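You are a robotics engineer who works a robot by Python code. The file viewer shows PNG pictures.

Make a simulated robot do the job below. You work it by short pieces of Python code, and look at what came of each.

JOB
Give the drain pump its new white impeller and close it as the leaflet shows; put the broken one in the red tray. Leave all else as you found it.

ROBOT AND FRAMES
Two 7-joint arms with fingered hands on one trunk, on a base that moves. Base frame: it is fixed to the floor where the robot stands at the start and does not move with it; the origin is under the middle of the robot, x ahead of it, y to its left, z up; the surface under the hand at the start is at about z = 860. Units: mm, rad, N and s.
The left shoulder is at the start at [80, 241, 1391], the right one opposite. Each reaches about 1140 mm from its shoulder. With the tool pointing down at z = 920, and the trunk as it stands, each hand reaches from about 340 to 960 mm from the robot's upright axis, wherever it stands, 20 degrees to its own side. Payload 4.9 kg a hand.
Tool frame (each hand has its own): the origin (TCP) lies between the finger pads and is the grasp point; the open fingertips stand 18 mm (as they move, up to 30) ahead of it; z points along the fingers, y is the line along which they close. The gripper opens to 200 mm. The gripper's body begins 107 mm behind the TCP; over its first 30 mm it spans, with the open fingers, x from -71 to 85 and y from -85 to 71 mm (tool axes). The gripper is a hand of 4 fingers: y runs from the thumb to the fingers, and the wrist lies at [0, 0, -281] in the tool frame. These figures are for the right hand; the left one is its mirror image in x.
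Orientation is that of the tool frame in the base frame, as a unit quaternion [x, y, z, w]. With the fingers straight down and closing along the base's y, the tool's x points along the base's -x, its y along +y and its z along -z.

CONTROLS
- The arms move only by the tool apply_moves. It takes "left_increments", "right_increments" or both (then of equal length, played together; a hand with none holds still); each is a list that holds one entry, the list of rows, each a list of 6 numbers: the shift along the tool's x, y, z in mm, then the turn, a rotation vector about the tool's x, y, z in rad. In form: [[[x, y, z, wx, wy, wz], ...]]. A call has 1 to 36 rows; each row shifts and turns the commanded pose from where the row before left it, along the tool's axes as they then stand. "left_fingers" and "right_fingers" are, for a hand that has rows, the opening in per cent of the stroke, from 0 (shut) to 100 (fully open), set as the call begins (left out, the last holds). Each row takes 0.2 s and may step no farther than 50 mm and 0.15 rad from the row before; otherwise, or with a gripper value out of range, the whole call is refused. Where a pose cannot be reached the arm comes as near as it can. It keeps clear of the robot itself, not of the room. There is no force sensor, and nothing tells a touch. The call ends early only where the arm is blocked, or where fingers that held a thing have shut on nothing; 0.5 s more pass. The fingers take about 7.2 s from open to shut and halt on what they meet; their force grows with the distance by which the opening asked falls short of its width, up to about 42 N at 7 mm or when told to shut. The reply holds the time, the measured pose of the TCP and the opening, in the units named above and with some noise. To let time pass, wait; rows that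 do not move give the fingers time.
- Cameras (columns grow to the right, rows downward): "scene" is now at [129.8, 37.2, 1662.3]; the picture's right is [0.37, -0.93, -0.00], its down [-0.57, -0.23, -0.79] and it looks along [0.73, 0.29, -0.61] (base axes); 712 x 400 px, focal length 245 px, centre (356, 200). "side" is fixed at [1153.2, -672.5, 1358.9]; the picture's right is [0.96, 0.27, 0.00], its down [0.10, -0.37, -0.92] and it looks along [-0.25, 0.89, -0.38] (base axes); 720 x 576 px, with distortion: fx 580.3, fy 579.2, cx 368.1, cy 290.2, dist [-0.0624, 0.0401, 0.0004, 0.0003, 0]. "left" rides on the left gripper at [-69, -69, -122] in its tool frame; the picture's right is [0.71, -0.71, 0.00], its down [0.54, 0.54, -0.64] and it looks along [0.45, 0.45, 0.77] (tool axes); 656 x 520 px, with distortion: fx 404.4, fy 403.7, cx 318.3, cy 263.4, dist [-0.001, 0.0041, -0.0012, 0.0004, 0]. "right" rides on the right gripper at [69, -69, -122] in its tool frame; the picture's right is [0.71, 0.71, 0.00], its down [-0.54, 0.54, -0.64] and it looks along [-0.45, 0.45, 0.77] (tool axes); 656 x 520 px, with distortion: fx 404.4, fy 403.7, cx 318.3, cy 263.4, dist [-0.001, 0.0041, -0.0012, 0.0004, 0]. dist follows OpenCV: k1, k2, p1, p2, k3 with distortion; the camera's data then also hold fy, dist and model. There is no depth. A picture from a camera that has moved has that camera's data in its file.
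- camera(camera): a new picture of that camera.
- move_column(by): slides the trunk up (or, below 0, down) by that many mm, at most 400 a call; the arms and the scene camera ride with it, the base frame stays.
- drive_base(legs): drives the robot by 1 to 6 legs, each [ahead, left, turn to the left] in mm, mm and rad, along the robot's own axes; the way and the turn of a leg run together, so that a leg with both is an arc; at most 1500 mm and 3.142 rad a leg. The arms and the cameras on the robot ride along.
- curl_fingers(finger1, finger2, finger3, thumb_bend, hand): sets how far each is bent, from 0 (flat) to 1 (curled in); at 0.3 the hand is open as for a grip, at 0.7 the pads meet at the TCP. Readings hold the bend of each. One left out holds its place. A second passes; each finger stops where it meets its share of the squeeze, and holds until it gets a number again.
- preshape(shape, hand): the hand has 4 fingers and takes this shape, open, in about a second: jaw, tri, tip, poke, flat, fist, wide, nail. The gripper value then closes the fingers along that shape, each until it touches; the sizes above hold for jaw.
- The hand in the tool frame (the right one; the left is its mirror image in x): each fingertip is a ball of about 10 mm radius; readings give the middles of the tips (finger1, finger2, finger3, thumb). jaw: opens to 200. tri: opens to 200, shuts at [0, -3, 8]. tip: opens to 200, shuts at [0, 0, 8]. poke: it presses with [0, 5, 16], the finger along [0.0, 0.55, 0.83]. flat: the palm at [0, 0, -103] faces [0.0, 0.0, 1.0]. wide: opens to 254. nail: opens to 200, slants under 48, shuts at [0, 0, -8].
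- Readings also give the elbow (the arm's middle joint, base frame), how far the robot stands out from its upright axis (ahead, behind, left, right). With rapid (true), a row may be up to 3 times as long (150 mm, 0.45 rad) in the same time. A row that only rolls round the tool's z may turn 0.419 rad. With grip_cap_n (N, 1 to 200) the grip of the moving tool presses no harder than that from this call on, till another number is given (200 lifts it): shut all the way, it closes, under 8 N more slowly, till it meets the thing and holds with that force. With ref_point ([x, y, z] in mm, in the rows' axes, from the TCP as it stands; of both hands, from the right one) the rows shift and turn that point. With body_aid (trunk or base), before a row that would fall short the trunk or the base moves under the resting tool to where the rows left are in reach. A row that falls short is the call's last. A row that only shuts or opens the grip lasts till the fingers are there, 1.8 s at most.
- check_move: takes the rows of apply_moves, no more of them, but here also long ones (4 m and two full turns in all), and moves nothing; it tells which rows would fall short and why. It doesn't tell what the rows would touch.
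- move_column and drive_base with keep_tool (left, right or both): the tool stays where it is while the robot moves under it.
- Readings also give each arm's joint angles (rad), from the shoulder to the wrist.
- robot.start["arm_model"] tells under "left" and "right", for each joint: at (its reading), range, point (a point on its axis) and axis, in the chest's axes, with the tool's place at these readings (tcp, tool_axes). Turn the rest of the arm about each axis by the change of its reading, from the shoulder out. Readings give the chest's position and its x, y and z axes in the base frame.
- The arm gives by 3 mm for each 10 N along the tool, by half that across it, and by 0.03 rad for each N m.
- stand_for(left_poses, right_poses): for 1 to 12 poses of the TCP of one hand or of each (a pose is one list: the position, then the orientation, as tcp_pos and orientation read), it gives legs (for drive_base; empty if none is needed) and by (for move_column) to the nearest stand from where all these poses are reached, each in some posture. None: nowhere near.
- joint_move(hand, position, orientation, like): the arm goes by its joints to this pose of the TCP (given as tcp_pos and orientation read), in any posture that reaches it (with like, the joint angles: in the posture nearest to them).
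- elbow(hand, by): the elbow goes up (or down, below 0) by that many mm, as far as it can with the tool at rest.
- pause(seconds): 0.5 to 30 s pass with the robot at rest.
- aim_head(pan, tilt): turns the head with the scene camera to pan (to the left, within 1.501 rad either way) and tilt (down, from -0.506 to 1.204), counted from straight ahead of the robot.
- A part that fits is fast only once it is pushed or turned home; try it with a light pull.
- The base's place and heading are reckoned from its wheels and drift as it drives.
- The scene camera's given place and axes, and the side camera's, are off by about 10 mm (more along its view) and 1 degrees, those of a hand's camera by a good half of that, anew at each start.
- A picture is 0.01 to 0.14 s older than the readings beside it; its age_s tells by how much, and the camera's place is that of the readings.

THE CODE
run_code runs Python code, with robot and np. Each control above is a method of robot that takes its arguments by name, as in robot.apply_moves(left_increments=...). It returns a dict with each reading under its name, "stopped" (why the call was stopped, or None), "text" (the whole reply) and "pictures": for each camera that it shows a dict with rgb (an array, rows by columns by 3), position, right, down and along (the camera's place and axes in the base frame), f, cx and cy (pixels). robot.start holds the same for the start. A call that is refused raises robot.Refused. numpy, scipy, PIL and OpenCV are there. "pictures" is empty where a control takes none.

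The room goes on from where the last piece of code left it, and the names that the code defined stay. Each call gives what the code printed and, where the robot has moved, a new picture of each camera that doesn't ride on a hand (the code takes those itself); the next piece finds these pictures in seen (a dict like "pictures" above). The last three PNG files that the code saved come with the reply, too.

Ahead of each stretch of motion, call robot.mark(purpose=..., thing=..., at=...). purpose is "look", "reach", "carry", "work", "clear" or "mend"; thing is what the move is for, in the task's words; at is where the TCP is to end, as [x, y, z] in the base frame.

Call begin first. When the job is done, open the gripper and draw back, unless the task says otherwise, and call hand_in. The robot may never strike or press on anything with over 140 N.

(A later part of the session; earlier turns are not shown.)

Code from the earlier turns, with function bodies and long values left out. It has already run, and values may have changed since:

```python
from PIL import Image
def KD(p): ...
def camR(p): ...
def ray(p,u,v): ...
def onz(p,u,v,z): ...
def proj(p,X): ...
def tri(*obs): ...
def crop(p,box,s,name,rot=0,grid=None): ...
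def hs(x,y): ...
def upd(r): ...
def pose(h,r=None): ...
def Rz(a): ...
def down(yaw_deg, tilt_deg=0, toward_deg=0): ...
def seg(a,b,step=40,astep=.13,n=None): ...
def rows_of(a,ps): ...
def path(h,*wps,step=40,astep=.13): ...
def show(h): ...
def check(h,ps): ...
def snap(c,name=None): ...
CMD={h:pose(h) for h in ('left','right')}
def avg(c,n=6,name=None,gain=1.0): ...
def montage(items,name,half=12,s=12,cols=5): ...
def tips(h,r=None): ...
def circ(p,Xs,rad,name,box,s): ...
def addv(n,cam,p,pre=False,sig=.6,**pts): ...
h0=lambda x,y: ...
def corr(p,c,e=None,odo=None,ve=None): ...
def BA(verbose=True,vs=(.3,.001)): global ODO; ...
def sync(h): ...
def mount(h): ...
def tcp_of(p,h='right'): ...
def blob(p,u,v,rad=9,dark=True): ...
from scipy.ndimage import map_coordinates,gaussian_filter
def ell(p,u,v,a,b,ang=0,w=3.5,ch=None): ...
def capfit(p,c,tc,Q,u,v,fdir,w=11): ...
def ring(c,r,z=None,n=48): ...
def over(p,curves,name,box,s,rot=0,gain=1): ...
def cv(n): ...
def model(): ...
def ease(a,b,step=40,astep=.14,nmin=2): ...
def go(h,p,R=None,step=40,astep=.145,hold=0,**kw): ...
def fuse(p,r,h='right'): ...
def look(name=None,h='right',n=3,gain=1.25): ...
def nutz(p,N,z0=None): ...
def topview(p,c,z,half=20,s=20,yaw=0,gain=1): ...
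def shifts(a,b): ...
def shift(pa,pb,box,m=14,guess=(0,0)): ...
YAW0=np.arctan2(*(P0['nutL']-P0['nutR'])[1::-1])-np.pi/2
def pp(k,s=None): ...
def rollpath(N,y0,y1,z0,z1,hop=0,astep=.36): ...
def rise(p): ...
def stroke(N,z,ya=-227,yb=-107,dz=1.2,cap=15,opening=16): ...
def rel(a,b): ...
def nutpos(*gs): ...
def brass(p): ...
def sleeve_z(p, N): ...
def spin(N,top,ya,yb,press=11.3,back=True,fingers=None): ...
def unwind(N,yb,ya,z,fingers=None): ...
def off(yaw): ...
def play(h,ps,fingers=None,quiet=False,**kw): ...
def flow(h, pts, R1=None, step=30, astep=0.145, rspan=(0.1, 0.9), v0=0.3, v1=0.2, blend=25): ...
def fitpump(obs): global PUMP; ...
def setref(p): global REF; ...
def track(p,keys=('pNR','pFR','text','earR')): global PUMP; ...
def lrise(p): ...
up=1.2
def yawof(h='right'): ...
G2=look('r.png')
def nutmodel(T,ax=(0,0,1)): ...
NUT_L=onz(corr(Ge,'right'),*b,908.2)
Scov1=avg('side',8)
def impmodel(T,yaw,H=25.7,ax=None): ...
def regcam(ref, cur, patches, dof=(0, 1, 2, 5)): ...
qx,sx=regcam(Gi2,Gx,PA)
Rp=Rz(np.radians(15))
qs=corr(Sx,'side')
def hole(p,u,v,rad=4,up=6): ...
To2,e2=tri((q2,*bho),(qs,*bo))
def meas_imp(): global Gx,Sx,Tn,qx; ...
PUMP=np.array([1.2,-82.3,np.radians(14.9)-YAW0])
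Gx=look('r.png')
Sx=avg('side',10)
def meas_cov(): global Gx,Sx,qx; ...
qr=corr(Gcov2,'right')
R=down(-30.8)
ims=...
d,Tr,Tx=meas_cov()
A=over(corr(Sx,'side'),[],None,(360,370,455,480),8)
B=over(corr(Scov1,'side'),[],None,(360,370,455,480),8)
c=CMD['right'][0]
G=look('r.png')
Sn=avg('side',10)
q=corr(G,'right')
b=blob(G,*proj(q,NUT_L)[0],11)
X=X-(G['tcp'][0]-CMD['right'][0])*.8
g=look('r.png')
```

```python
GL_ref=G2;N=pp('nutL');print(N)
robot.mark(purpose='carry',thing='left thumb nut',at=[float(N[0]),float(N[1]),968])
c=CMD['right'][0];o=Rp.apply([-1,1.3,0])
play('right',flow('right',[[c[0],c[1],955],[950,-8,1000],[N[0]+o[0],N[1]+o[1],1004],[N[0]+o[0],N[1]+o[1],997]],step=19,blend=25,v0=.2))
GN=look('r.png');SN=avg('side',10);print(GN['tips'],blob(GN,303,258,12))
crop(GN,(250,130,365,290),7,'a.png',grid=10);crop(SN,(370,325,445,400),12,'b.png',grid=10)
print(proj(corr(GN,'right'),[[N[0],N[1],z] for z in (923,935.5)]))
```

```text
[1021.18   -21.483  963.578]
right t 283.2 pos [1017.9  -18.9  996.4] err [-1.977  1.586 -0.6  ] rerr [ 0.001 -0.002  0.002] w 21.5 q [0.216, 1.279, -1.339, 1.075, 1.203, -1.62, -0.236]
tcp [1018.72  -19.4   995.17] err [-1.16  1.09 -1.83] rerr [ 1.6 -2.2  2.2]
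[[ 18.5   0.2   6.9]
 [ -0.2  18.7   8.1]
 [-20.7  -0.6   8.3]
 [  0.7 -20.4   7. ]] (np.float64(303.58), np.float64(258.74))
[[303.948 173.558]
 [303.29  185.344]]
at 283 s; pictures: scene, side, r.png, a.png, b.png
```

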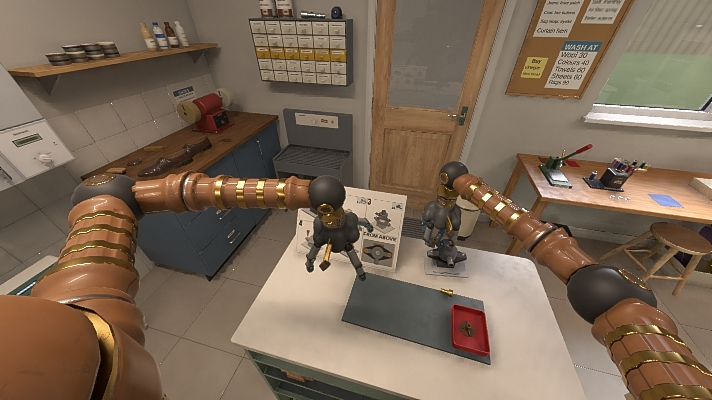

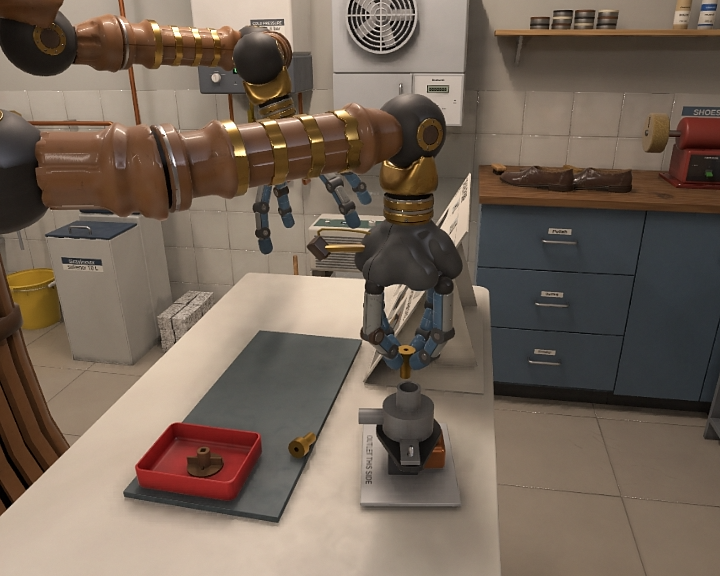

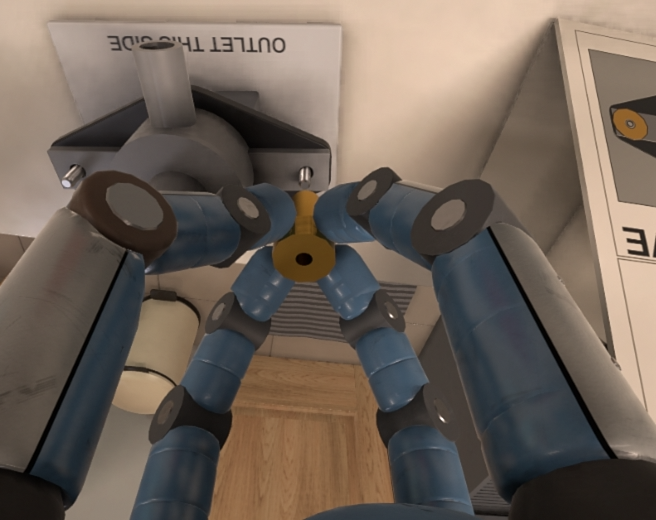

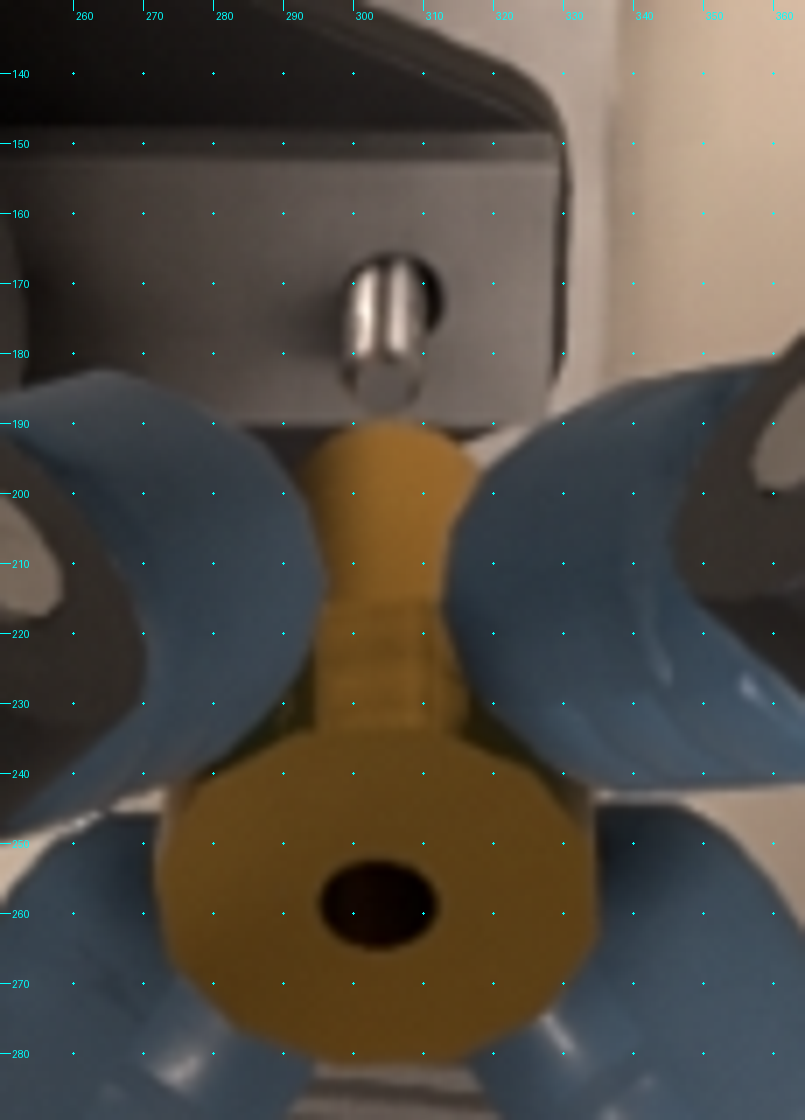

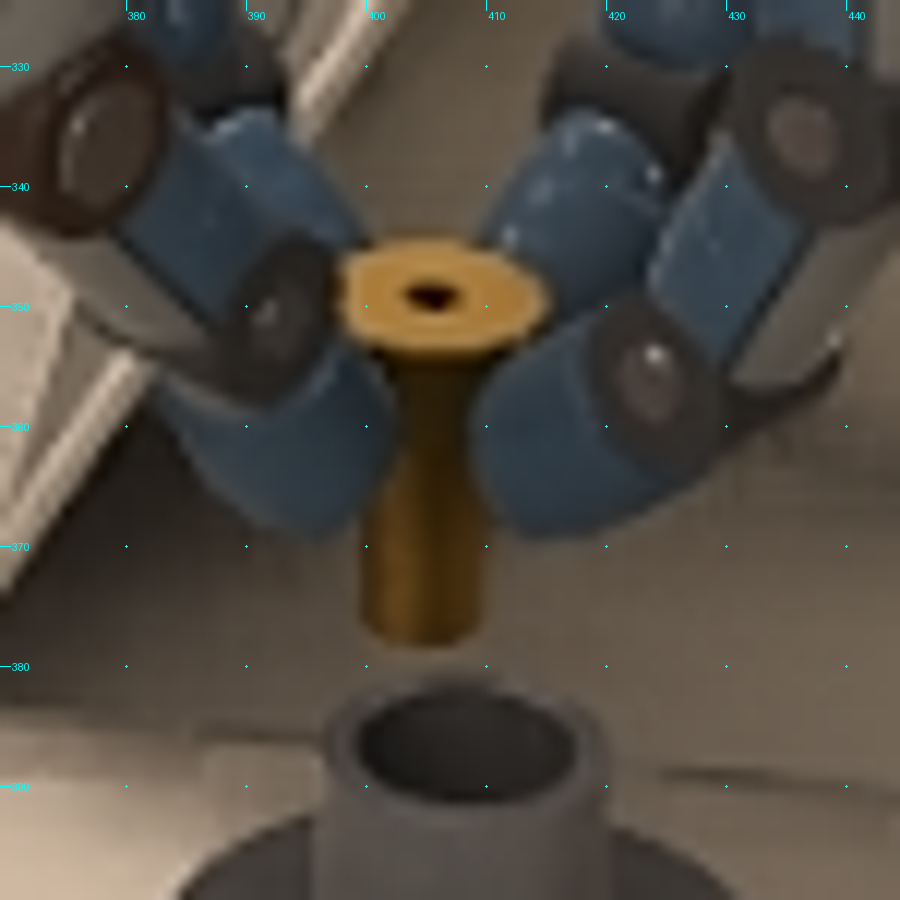

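```python
qN=corr(GN,'right');STUD,e=tri((qN,304.3,184.3),(qs,406.3,388.7));print('stud',STUD,e)
T0,e=tri((qN,*blob(GN,303,258,12)),(qs,*hole(SN,405.4,349.3)));B0,e2=tri((qN,305.2,201.7),(qs,404.7,375.7));print(T0,e,B0,e2,Rp.inv().apply(B0-T0),Rp.inv().apply(B0-STUD))
over(qN,nutmodel(T0,T0-B0)+[ring(STUD,2.2),ring(STUD,3,923)],'a.png',(250,130,365,290),7)
PN=[((195,30,292,60),867.5),((325,15,352,45),867.5),((40,12,66,40),867.5),((262,115,336,160),918),((45,128,110,158),918)]
def meas_nut():
    global Gx,Sx,qx
    Gx=look('r.png');Sx=avg('side',10);qx,sx=regcam(GN,Gx,PN)
    bh=blob(Gx,304,258,12);g=onz(qx,*bh,Gx['tcp'][0][2]+sx[2]+T0[2]-GN['tcp'][0][2]);bs=hole(Sx,*proj(qs,g)[0])
    T,e=tri((qx,*bh),(qs,*bs));d=Rp.inv().apply(T+B0-T0-STUD);print(bh,bs,e,'top',T.round(2),'bottom-stud',d.round(2));return d
d=Rp.inv().apply(B0-STUD);assert np.abs(d[:2]).max()<3 and 16<d[2]<23
c=CMD['right'][0]-Rp.apply([.7*d[0],.7*d[1],d[2]-3.2]);R=CMD['right'][1]
go('right',c,step=6,hold=1);d=meas_nut()
```

```text
stud [1020.993  -20.783  936.084] [0.8, 0.8]
[1018.919  -20.122  996.261] [0.3, 0.3] [1018.494  -20.502  956.024] [0.6, 0.6] [ -0.509  -0.257 -40.238] [-2.341  0.918 19.94 ]
right t 285.0 pos [1021.8  -20.1  978.8] err [ 0.173  0.583 -1.46 ] rerr [ 0.001 -0.002  0.002] w 21.3 q [0.208, 1.276, -1.363, 1.049, 1.208, -1.588, -0.244]
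tcp [1022.2   -19.84  978.88] err [ 0.57  0.84 -1.38] rerr [ 1.6 -2.4  1.7]
reg [-0.43  0.95  0.39] [ 1.3  0.5 -0.2] rms 0.21
(np.float64(303.85), np.float64(258.7)) (np.float64(407.5), np.float64(359.85)) [0.3, 0.3] top [1021.82  -19.54  980.48] bottom-stud [0.61 0.72 4.16]
at 285 s; pictures: scene, side, a.png, r.png
```

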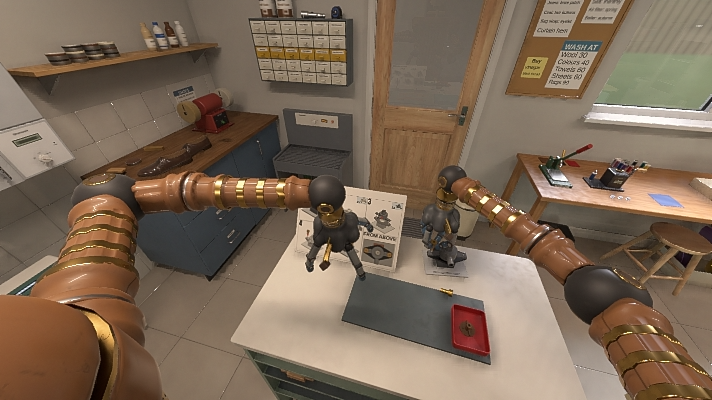

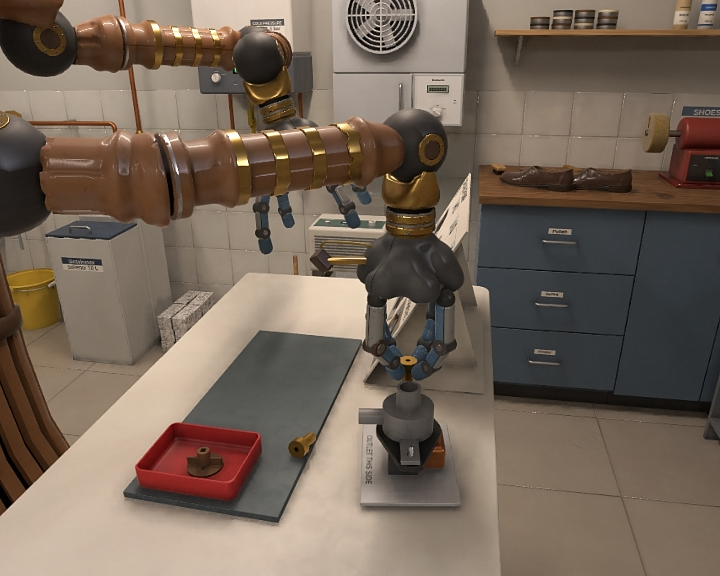

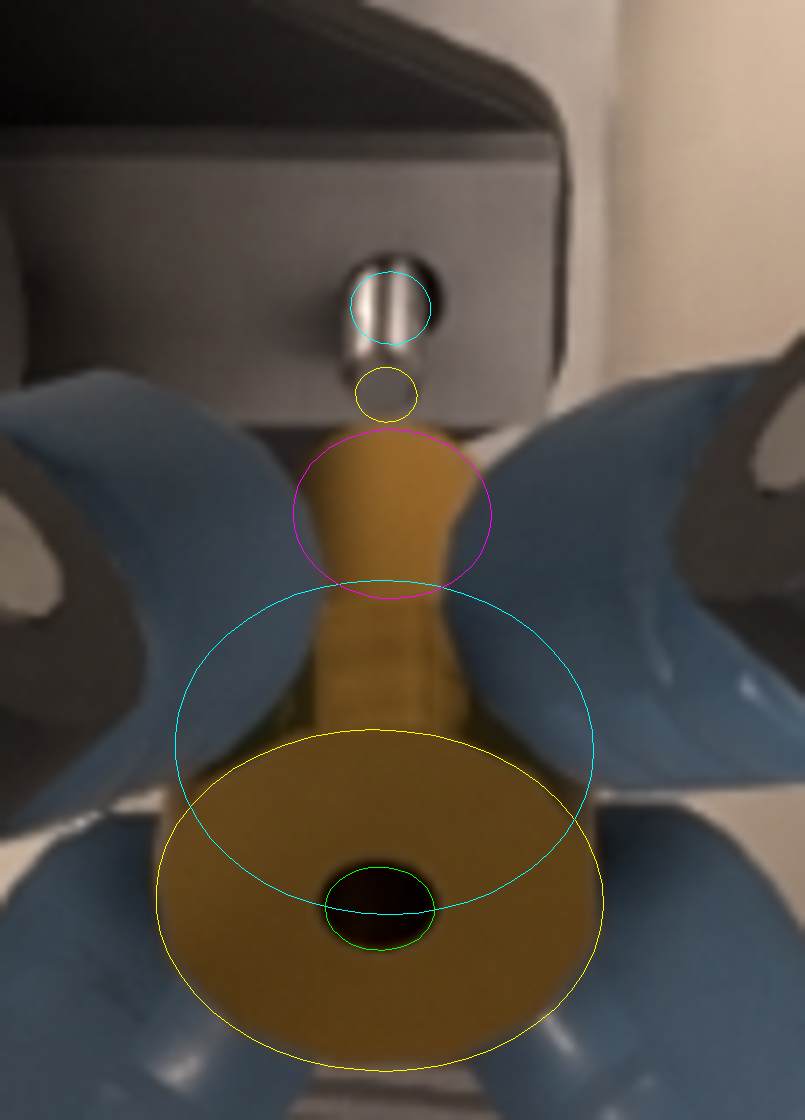

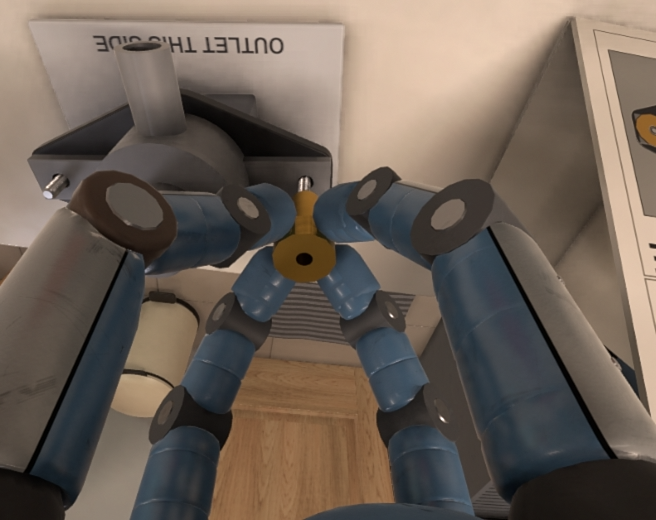

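```python
c=CMD['right'][0]+Rp.apply([-.5,-.8,0])
play('right',[(c-[0,0,k],R) for k in (1,2.5,4,5.5,7)]);d=meas_nut()
crop(Gx,(250,130,365,290),6,'a.png')
```

```text
right t 286.3 pos [1020.6  -20.8  973.5] err [-0.751  0.785  0.24 ] rerr [ 0.001 -0.002  0.002] w 21.3 q [0.211, 1.267, -1.365, 1.047, 1.203, -1.583, -0.248]
tcp [1021.39  -20.73  973.62] err [0.04 0.85 0.35] rerr [ 2.2 -3.3  1.5]
reg [-0.13 -0.32 -0.26] [1.8 1.8 0.5] rms 0.25
(np.float64(303.64), np.float64(258.76)) (np.float64(406.56), np.float64(364.83)) [0.1, 0.1] top [1021.35  -21.84  974.29] bottom-stud [-0.44 -1.38 -2.03]
at 286 s; pictures: scene, side, r.png, a.png
```

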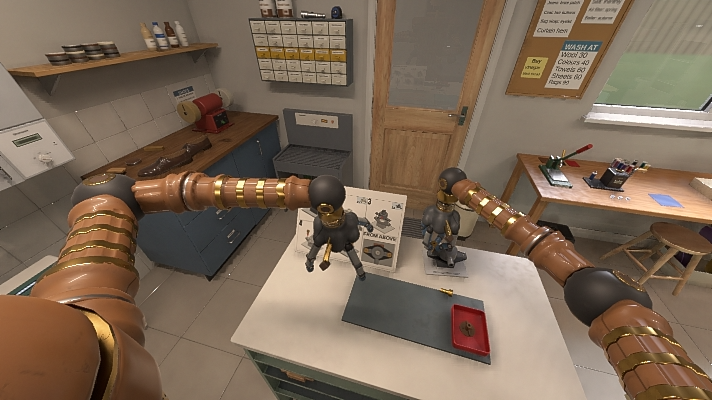

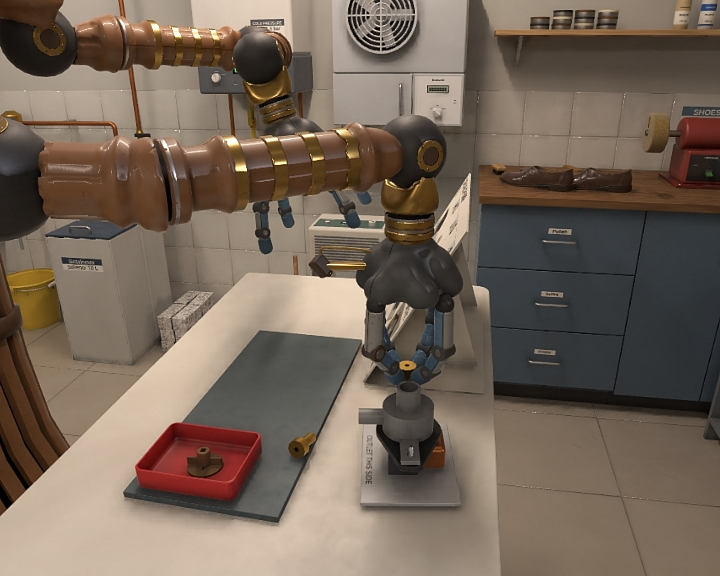

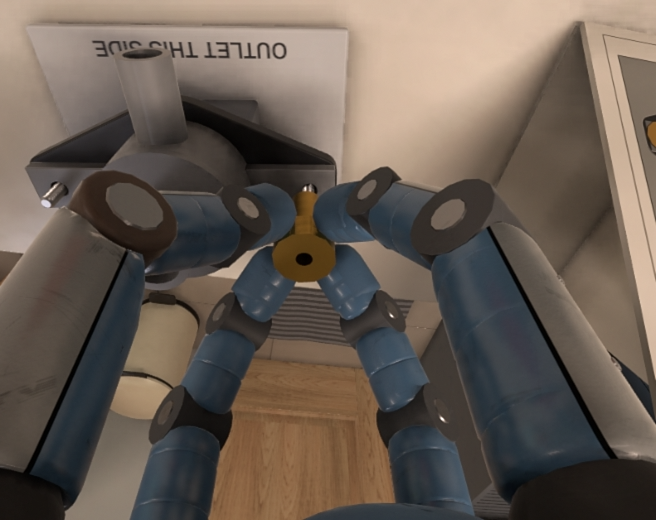

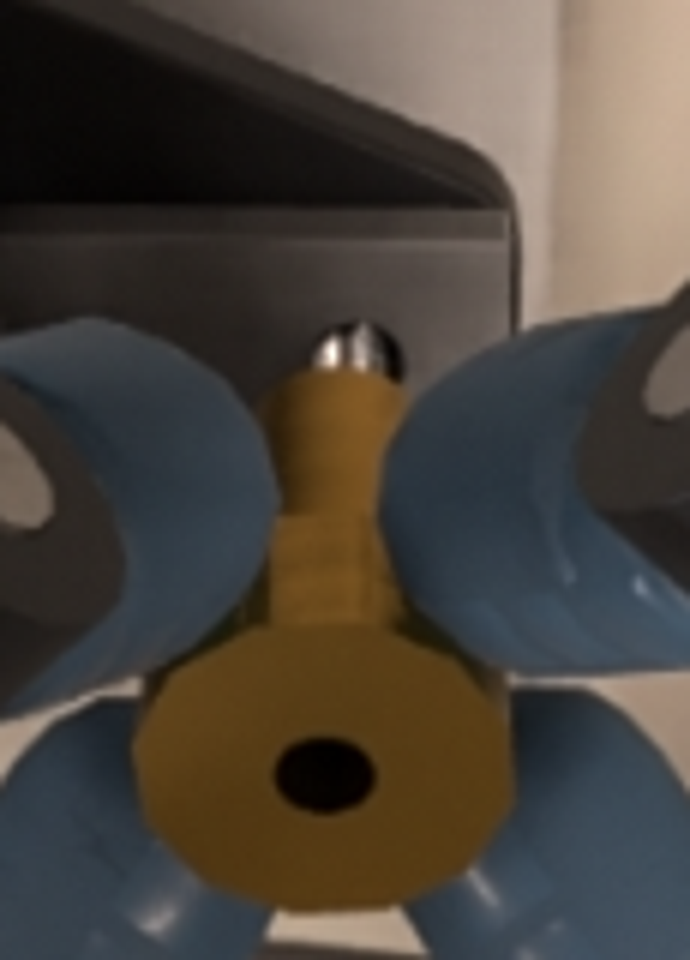

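```python
c=CMD['right'][0]+Rp.apply([.1,.6,0])
play('right',[(c-[0,0,k],R) for k in (.5,2,4,5.7,7)]);d=meas_nut()
crop(Gx,(250,130,365,290),6,'a.png')
```

```text
right t 287.5 pos [1020.5  -21.7  966.8] err [-0.792 -0.721  0.54 ] rerr [ 0.003 -0.005  0.002] w 21.4 q [0.213, 1.26, -1.367, 1.049, 1.196, -1.574, -0.248]
tcp [1021.2   -21.37  966.76] err [-0.1  -0.39  0.5 ] rerr [ 2.4 -4.9  2.2]
reg [-0.46  0.47  0.51] [ 1.7  3.8 -0.9] rms 0.32
(np.float64(303.17), np.float64(258.55)) (np.float64(406.21), np.float64(368.88)) [0.1, 0.1] top [1020.99  -21.83  968.01] bottom-stud [-0.79 -1.26 -8.32]
at 288 s; pictures: scene, side, r.png, a.png
```

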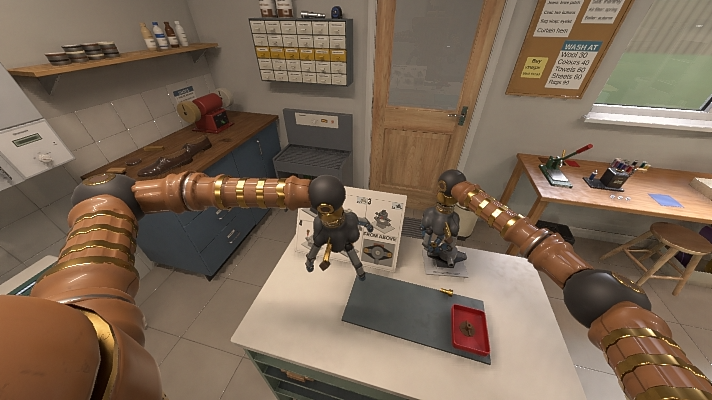

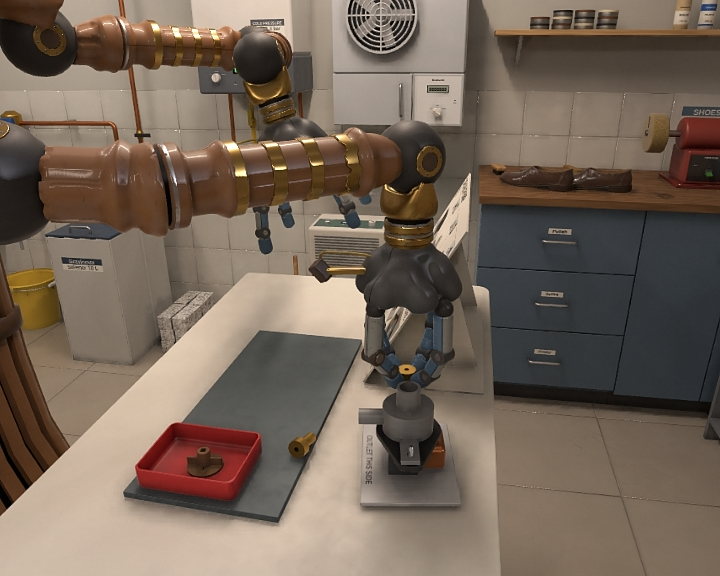

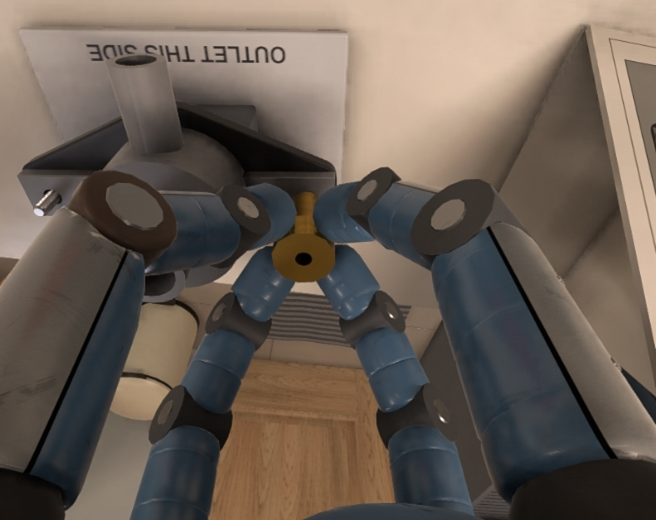

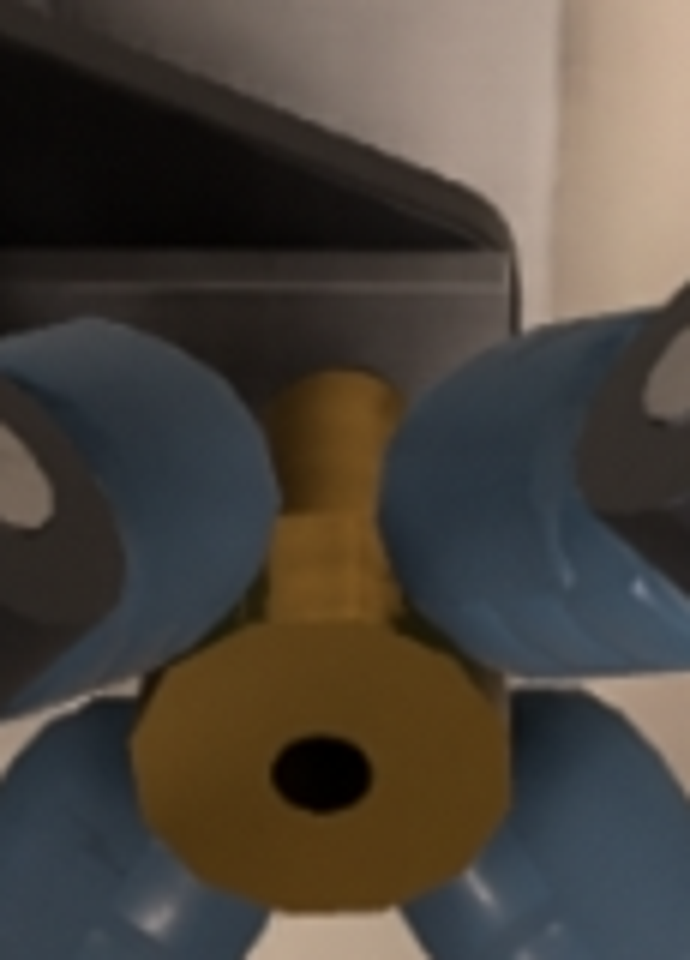

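```python
N=np.array([1021.1,-21.7,963.6]);robot.mark(purpose='work',thing='left thumb nut',at=[1021.1,-21.7,969])
c=CMD['right'][0]
play('right',[(c-[0,0,.5],down(-36)),(c-[0,0,.8],down(-44))],quiet=True)
play('right',[(c,down(-44))],fingers=15.5,quiet=True)
So=avg('side',8);turnedL=4.3*360;print(lrise(So))
play('right',rollpath(N,-44,75,971,971,hop=9,astep=.41),quiet=True)
play('right',[CMD['right']],fingers=0,grip_cap_n=12,quiet=True);Ga=look()
play('right',[(np.array([N[0],N[1],969.3]),down(73))]+rollpath(N,73,-44,969.3,968.8,astep=.3),quiet=True);Gb=look()
play('right',[(np.array([N[0],N[1],970.5]),down(-44))],fingers=14,quiet=True)
unwind(N,-44,118,989)
G1=look('r.png');So=avg('side',8);track(So,('pNR','pFR','text'));print(lrise(So),hole(So,406.2,369.3))
montage([('a',Ga,308,230),('b',Gb,308,230)],'b.png',half=60,s=4,cols=3);crop(So,(370,325,445,400),10,'a.png',grid=10)
```

```text
(array([-0.51, -2.52]), 0.969, 4.03)
tcp [1021.01  -21.13  970.53] err [-0.09  0.57 -0.47] rerr [-3.  -0.9 -1.1]
tcp [1020.44  -21.14  969.82] err [-0.66  0.56  1.02] rerr [-4.6 -1.7 -3. ]
tcp [1019.9   -21.44  988.88] err [-1.2   0.26 -0.12] rerr [-3.1 -2.   2.9]
pump [  1.12 -82.78] yaw 15.11 ['pNR', 'pFR', 'text'] res 0.14
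Traceback (most recent call last):
  File "code80", line 12, in <module>
    G1=look('r.png');So=avg('side',8);track(So,('pNR','pFR','text'));print(lrise(So),hole(So,406.2,369.3))
                                                                           ~~~~~^^^^
  File "code45", line 4, in lrise
    d,c=shift(ref,p,bx['nutL'],3,g+[0,-turnedL/360*.62]);return (d-g).round(2),c,round(float(g[1]-d[1])*1.6,2)
        ~~~~~^^^^^^^^^^^^^^^^^^^^^^^^^^^^^^^^^^^^^^^^^^^
  File "code22", line 10, in shift
    cc,W=cv2.findTransformECC(T,b,W,cv2.MOTION_TRANSLATION,(3,100,1e-6),None,1);return (W[:,2]-box[:2]).round(2),round(cc,3)
         ~~~~~~~~~~~~~~~~~~~~^^^^^^^^^^^^^^^^^^^^^^^^^^^^^^^^^^^^^^^^^^^^^^^^^^
cv2.error: OpenCV(4.12.0) /io/opencv/modules/video/src/ecc.cpp:589: error: (-7:Iterations do not converge) The algorithm stopped before its convergence. The correlation is going to be minimized. Images may be uncorrelated or non-overlapped in function 'findTransformECC'
at 298 s; pictures: scene, side, r.png
```

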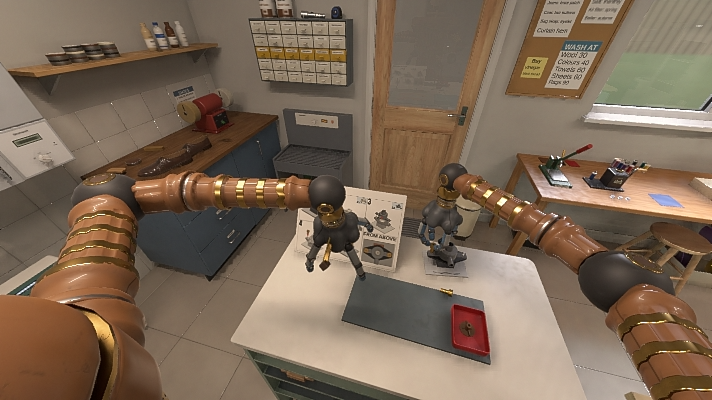

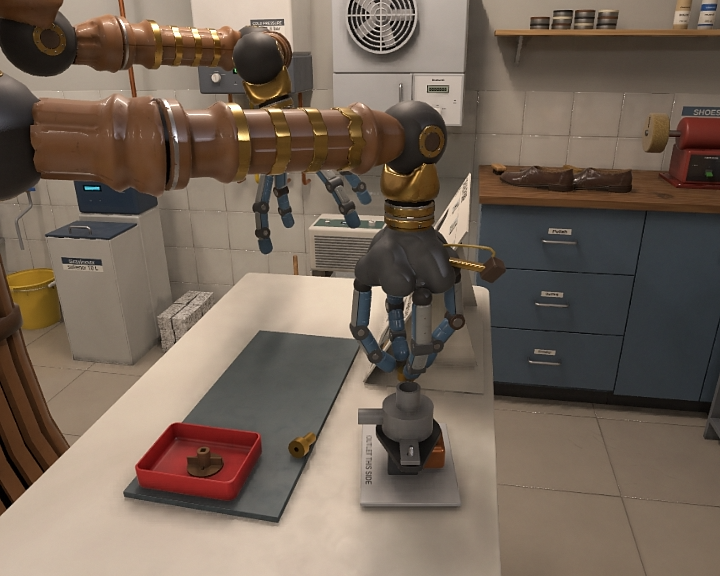

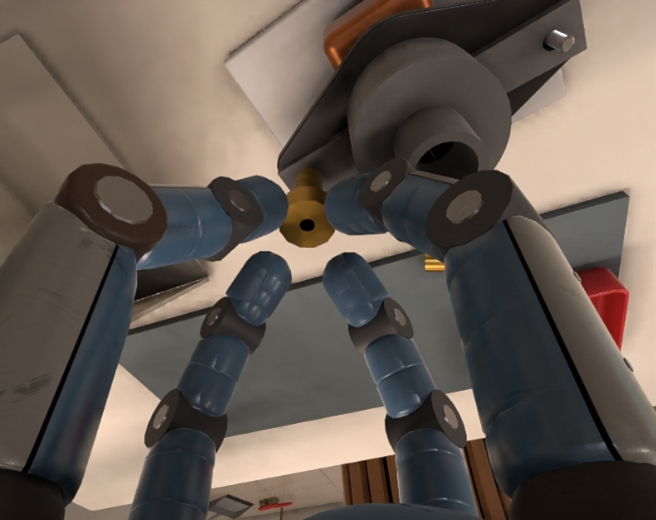

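```python
def spin_down(N,top,ya,yb,meas):
    dz=(yb-ya)/360;pr=top+12.9
    ps=[(np.array([N[0],N[1],z]),down(ya)) for z in (top+19.5,top+17.5,top+15,pr)]+rollpath(N,ya,yb,pr,pr+dz,astep=.38)
    try: play('right',ps,fingers=7,quiet=True)
    except RuntimeError:
        y=yawof()
        if y-yb>25: play('right',[(np.array([N[0],N[1],pr-.7]),down(y))]+rollpath(N,y,yb,pr-.7,pr-.7+dz/2,astep=.38),quiet=True)
    g=look();print(g['tips'].tolist())
    play('right',[(CMD['right'][0]+[0,0,k],CMD['right'][1]) for k in (5,8)],fingers=13,quiet=True)
    So=avg('side',8);track(So,('pNR','pFR','text'));return meas(So)
def measL(So):
    u,v=proj(qs,pp('nutL')+[0,0,up-.9])[0];b=hole(So,u,v);r=(hole(REF[0],405.8,372)[1]-b[1]+proj(qs,pp('nutL'))[0][1]-proj(qs,pp('nutL',REF[1]))[0][1])*1.52
    print(b,round(r,2));return r
up=3.7
for k in range(2):
    if k: unwind(N,-212,118,963.6+up+21.5)
    r=spin_down(N,963.6+up,118,-212,measL)
    if abs(r-(up-.9))>.6: up=r;break
    up=r
```

```text
tcp [1020.41  -21.83  982.54] err [-0.69 -0.13  3.26] rerr [ 0.7  2.1 -1.5]
[[17.7, 0.0, 8.7], [0.6, 16.7, 8.4], [-14.9, 0.8, 6.8], [0.6, -18.0, 9.0]]
pump [  1.25 -82.89] yaw 14.9 ['pNR', 'pFR', 'text'] res 0.46
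(np.float64(406.09), np.float64(370.12)) 2.9
STOPPED: stopped in row 18 (right hand): the held thing left the tool; the commanded pose is now the measured one
right t 312.4 pos [1020.2  -21.6  981.2] err [ 0.05  -0.872 -0.307] rerr [0.001 0.001 0.001] w 13.6 q [0.195, 1.21, -1.23, 1.061, 1.084, -1.66, 1.869]
tcp [1020.08  -21.42  981.53] err [-1.02  0.28  3.28] rerr [ 3.9  5.1 -0.7]
[[15.9, 0.9, 8.0], [-0.1, 16.4, 8.1], [-16.6, -0.1, 7.7], [-0.1, -15.8, 7.7]]
pump [  1.25 -82.89] yaw 14.88 ['pNR', 'pFR', 'text'] res 0.48
(np.float64(405.96), np.float64(370.64)) 2.11
at 315 s; pictures: scene, side
```

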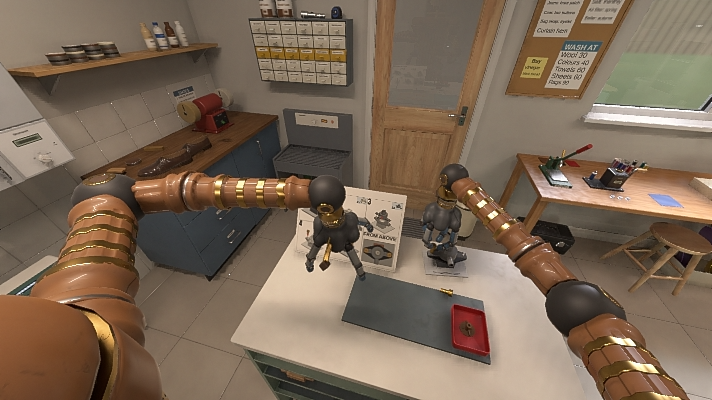

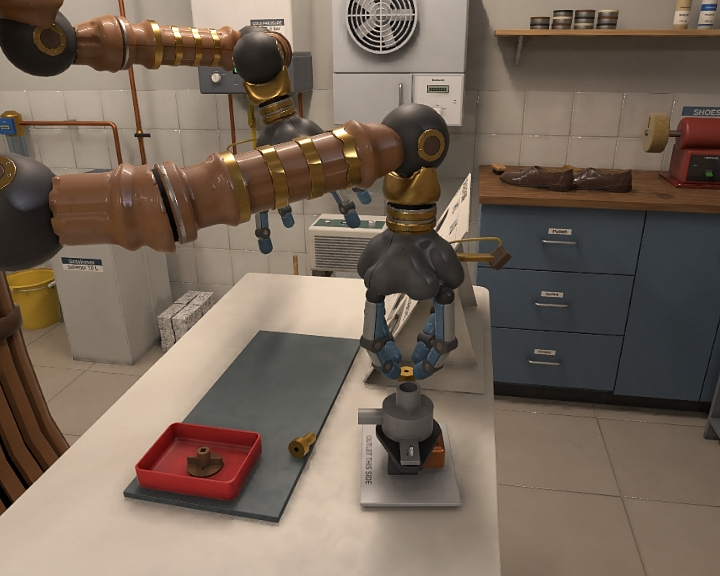

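```python
for k in range(2):
    unwind(N,-212,118,963.6+up+21.5)
    r=spin_down(N,963.6+up-.3,118,-212,measL)
    if abs(r-(up-.9))>.6: up=r;break
    up=r
print(up)
```

```text
tcp [1020.97  -21.78  979.39] err [-0.13 -0.08  1.99] rerr [ 6.1  1.2 -1.9]
[[16.0, -0.2, 7.9], [-0.5, 16.9, 9.2], [-17.5, 1.0, 9.8], [0.0, -16.4, 7.8]]
pump [  1.24 -82.89] yaw 14.88 ['pNR', 'pFR', 'text'] res 0.44
(np.float64(406.0), np.float64(371.32)) 1.08
tcp [1020.08  -21.89  978.32] err [-1.02 -0.19  1.96] rerr [ 7.1  2.3 -1.1]
[[17.1, 0.5, 8.1], [0.1, 17.5, 9.5], [-17.0, 1.1, 7.6], [0.4, -17.0, 8.2]]
pump [  1.24 -82.87] yaw 14.87 ['pNR', 'pFR', 'text'] res 0.44
(np.float64(406.01), np.float64(371.74)) 0.43
0.4272404845028359
at 334 s; pictures: scene, side
```

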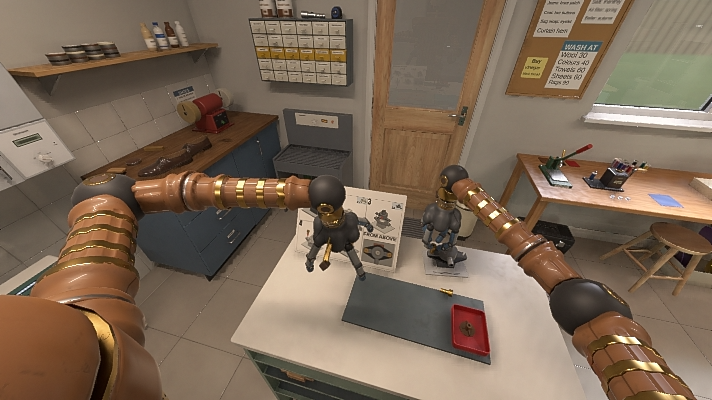

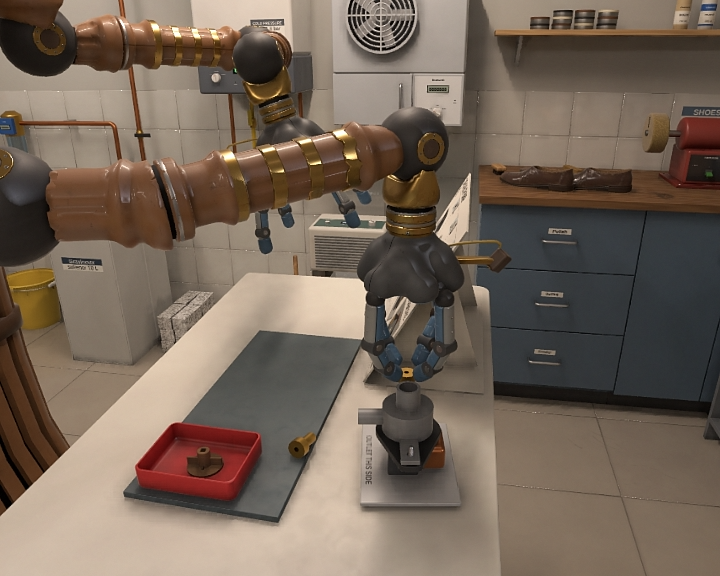

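```python
def phase(g,z=963.7):
    q=corr(g,'right');c=onz(q,*blob(g,307,250,12),z);im=g['rgb'].astype(float);G_=gaussian_filter(im[...,0]-im[...,2],.5);rs=np.arange(10.6,13.6,.05);th=np.arange(0,360,2.);E=[];Wt=[]
    for t in np.radians(th):
        uv=proj(q,c+np.outer(rs,[np.cos(t),np.sin(t),0]));v=map_coordinates(G_,[uv[:,1],uv[:,0]],order=3,prefilter=False);E.append(-np.gradient(v))
    E=np.abs(np.array(E));E/=E.max(1,keepdims=True)+.3;best=[]
    for ph in np.arange(0,30,1.):
        sc=[]
        for R0 in (12.3,12.45,12.6,12.75):
            for dx in (-.2,0,.2):
                for dy in (-.2,0,.2):
                    rr=R0*np.cos(np.radians(15))/np.cos(np.radians((th-ph)%30-15))+dx*np.cos(np.radians(th))+dy*np.sin(np.radians(th));sc.append(E[np.arange(len(th)),((rr-rs[0])/.05).round().astype(int)].mean())
        best.append(max(sc))
    return int(np.argmax(best)),round(max(best)-min(best),3),topview(q,c,z,16,10)
def twist(g): t=g['tips'];return round(float(np.mean([t[0,1],-t[1,0],-t[2,1],t[3,0]])),2)
N=np.array([1021.5,-21.7,963.6])
play('right',rollpath(N,-212,75,969.5,969.5,hop=14,astep=.41),fingers=15.5,quiet=True)
g=look();p0=phase(g);print(p0[:2]);ims=[p0[2]]
zc=969.5-.7*(g['tcp'][0][2]-969.5)
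play('right',[(np.array([N[0],N[1],zc]),down(75))]*3,fingers=0,grip_cap_n=15,quiet=True)
y=75;ph=p0[0]
for yn in (35,15,-5,-25,-44):
    play('right',[(np.array([N[0],N[1],zc-.8]),down(a)) for a in np.linspace(y,yn,4 if y-yn>25 else 3)[1:]],quiet=True)
    g=look();p=phase(g);So=avg('side',4);track(So,('pNR','pFR','text'));lag=(p[0]-(ph+yn-y)+7)%30-7;print(yn,p[:2],'lag',lag,'twist',twist(g));ims.append(p[2]);y=yn;ph=p[0]
    if lag>8 or abs(np.degrees(YAW0+PUMP[2])-14.9)>1.2: break
Image.fromarray(np.hstack(ims)).save('a.png')
```

```text
tcp [1021.56  -22.38  967.64] err [ 0.06 -0.68 -1.86] rerr [-0.2  1.6 -0.8]
(13, np.float64(0.185))
tcp [1021.54  -21.39  968.17] err [ 0.04  0.31 -1.83] rerr [ 7.7  1.  -6.4]
pump [  0.99 -82.48] yaw 15.33 ['pNR', 'pFR', 'text'] res 0.25
35 (10, np.float64(0.028)) lag 7 twist -1.1
tcp [1020.9   -20.9   967.61] err [-0.6   0.8  -2.39] rerr [ 3.9  7.  -5. ]
pump [  1.02 -82.45] yaw 15.12 ['pNR', 'pFR', 'text'] res 0.33
15 (19, np.float64(0.027)) lag -1 twist -0.17
tcp [1020.49  -21.1   967.93] err [-1.01  0.6  -2.07] rerr [0.1 2.8 0.2]
pump [  1.08 -82.73] yaw 14.69 ['pNR', 'pFR', 'text'] res 0.13
-5 (29, np.float64(0.023)) lag 0 twist -0.17
tcp [1021.21  -20.73  967.74] err [-0.29  0.97 -2.26] rerr [ 2.   1.1 -0.8]
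pump [  1.12 -82.59] yaw 14.59 ['pNR', 'pFR', 'text'] res 0.14
-25 (11, np.float64(0.017)) lag 2 twist -0.55
tcp [1021.2   -20.53  967.71] err [-0.3   1.17 -2.29] rerr [ 1.  -0.5  3.9]
pump [  1.25 -82.5 ] yaw 14.82 ['pNR', 'pFR', 'text'] res 0.39
-44 (27, np.float64(0.016)) lag 5 twist -1.18
at 343 s; pictures: scene, side, a.png
```

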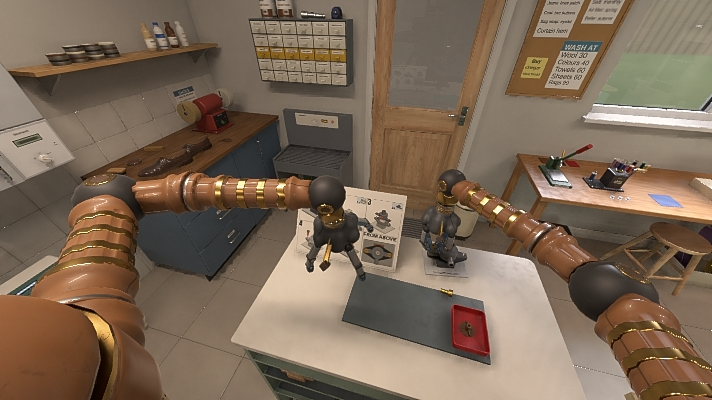

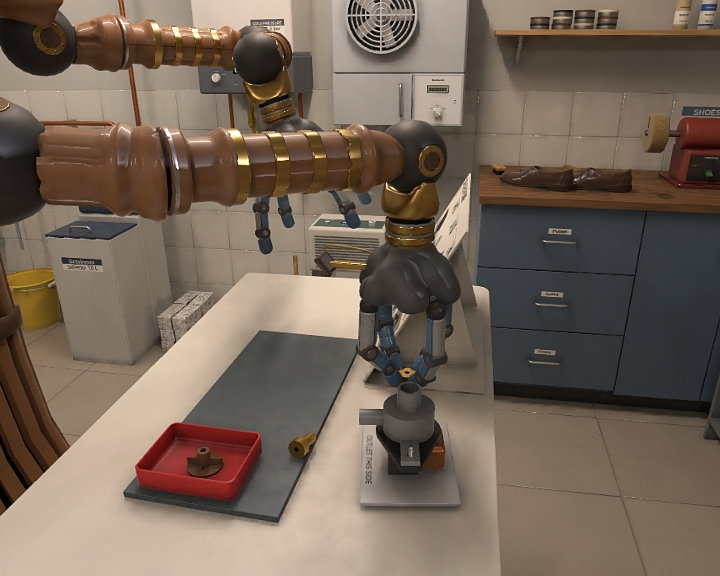

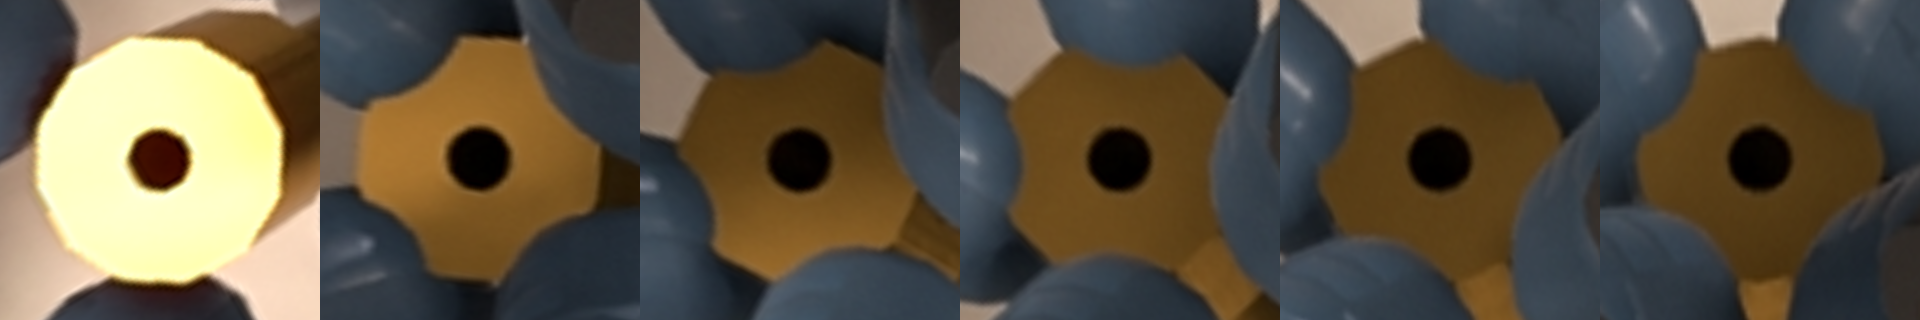

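```python
CMD['right']=(CMD['right'][0]+[-.3,.5,-1.5],CMD['right'][1])
play('right',[CMD['right']],fingers=15.5,quiet=True)
g=look();print(phase(g)[:2])
def tighten(N,ya,yend,cap=20,step=15,z=968.5):
    g=look();p0=phase(g);print(p0[:2]);ims=[p0[2]];So=avg('side',6);track(So,('pNR','pFR','text'));py=np.degrees(YAW0+PUMP[2])
    zc=z-.7*(g['tcp'][0][2]-CMD['right'][0][2])
    play('right',[(np.array([N[0],N[1],zc]),down(ya))]*4,fingers=0,grip_cap_n=cap,quiet=True)
    y=ya;ph=p0[0];tot=0
    while y-step>=yend-.1:
        yn=y-step
        play('right',[(np.array([N[0],N[1],zc-1]),down(a)) for a in np.linspace(y,yn,3)[1:]],quiet=True)
        g=look();p=phase(g);So=avg('side',4);track(So,('pNR','pFR','text'));lag=(p[0]-(ph+yn-y)+7)%30-7;tot+=lag;print(yn,p[:2],'lag',lag,'twist',twist(g),g['tips'].tolist());ims.append(p[2]);y=yn;ph=p[0]
        if (lag>10 and tot>20) or abs(np.degrees(YAW0+PUMP[2])-py)>1.2 or abs(twist(g))>4: break
    Image.fromarray(np.hstack(ims)).save('a.png');return y
play('right',rollpath(N,-44,75,969,969,hop=9,astep=.41),quiet=True)
y=tighten(N,75,-44)
```

```text
tcp [1020.99  -21.67  967.82] err [-0.21 -0.47 -0.68] rerr [ 1.4  1.2 -3.9]
(29, np.float64(0.032))
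tcp [1022.08  -23.4   969.4 ] err [ 0.58 -1.7   0.4 ] rerr [-2.  -0.5 -0.5]
(1, np.float64(0.084))
pump [  1.26 -82.71] yaw 14.25 ['pNR', 'pFR', 'text'] res 0.17
tcp [1022.2   -21.87  967.87] err [ 0.7  -0.17  0.65] rerr [-1.9  3.5  2.7]
pump [  1.38 -82.63] yaw 14.44 ['pNR', 'pFR', 'text'] res 0.35
60 (2, np.float64(0.05)) lag 16 twist -1.93 [[18.0, -1.9, 7.3], [4.2, 19.5, 8.1], [-18.9, 1.7, 6.6], [0.1, -17.8, 8.1]]
tcp [1022.05  -21.43  966.59] err [ 0.55  0.27 -0.62] rerr [-1.4  0.4  6.8]
pump [  1.45 -82.62] yaw 14.6 ['pNR', 'pFR', 'text'] res 0.44
45 (28, np.float64(0.029)) lag 11 twist -2.38 [[18.8, -3.2, 5.4], [3.0, 18.3, 8.8], [-18.1, 3.4, 7.1], [0.1, -17.8, 8.1]]
at 350 s; pictures: scene, side, a.png
```

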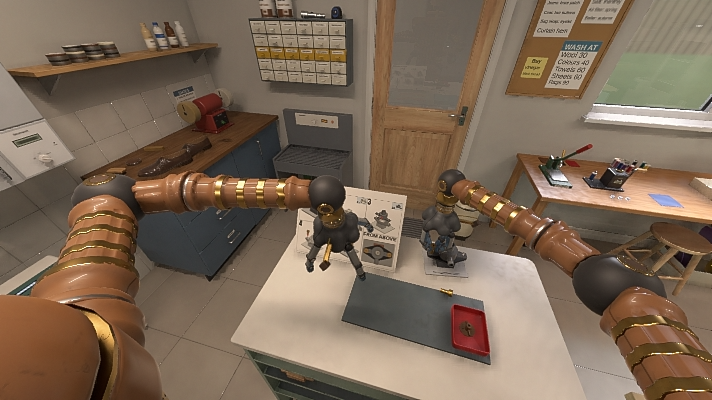

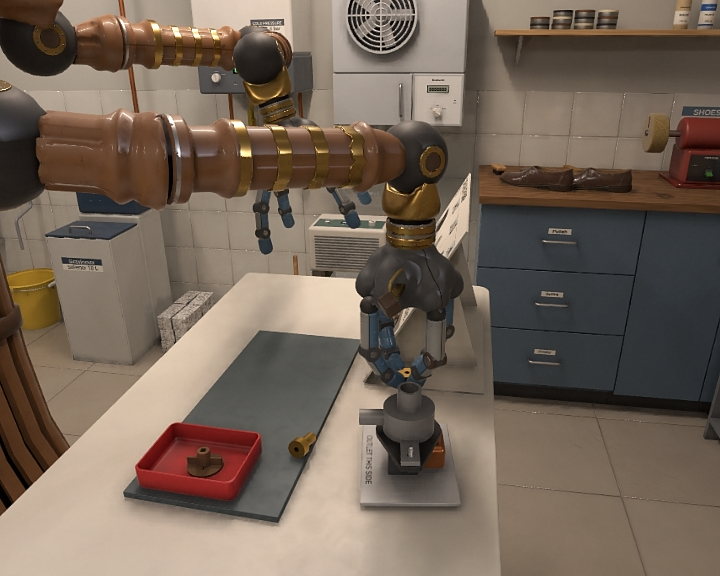

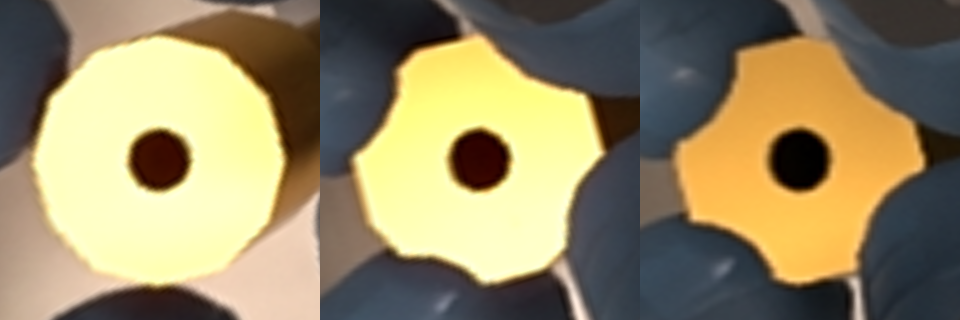

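```python
c=CMD['right'][0]
play('right',[(c,down(a)) for a in (37.5,30)],quiet=True,grip_cap_n=26)
g=look();p=phase(g);print(p[:2],twist(g),g['tips'].tolist());So=avg('side',6);track(So,('pNR','pFR','text'))
robot.mark(purpose='clear',thing='left thumb nut',at=[1021.5,-21.7,1000])
play('right',[(c+[0,0,k],down(a)) for k,a in ((.5,33),(2,38),(6,44),(13,51),(22,57),(28,60))],fingers=17,quiet=True)
g=look('r.png');p2=phase(g) if False else None
q=corr(g,'right');X=onz(q,*blob(g,*proj(q,N)[0],11),963.6);Image.fromarray(np.hstack([p[2],topview(q,X,963.6,16,10)])).save('a.png')
So=avg('side',12);track(So,('pNR','pFR','text'));up=.9;turnedL=0;print(measL(So),lrise(So))
Gly2=g;Sly=So
```

```text
tcp [1021.09  -21.8   966.1 ] err [-0.41 -0.1  -1.12] rerr [1.9 3.4 4.5]
(13, np.float64(0.016)) -2.08 [[16.6, -2.0, 5.1], [3.0, 18.3, 8.8], [-17.9, 3.4, 6.6], [0.1, -17.8, 8.1]]
pump [  1.44 -82.55] yaw 14.68 ['pNR', 'pFR', 'text'] res 0.36
tcp [1022.86  -22.56  996.15] err [ 1.36 -0.86  0.93] rerr [-2.5 -0.7 -0.8]
pump [  1.43 -82.58] yaw 14.5 ['pNR', 'pFR', 'text'] res 0.51
(np.float64(406.5), np.float64(371.92)) 0.02
0.018977815039693268 (array([-0.41, -0.03]), 0.976, 0.05)
at 352 s; pictures: scene, side, r.png, a.png
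```

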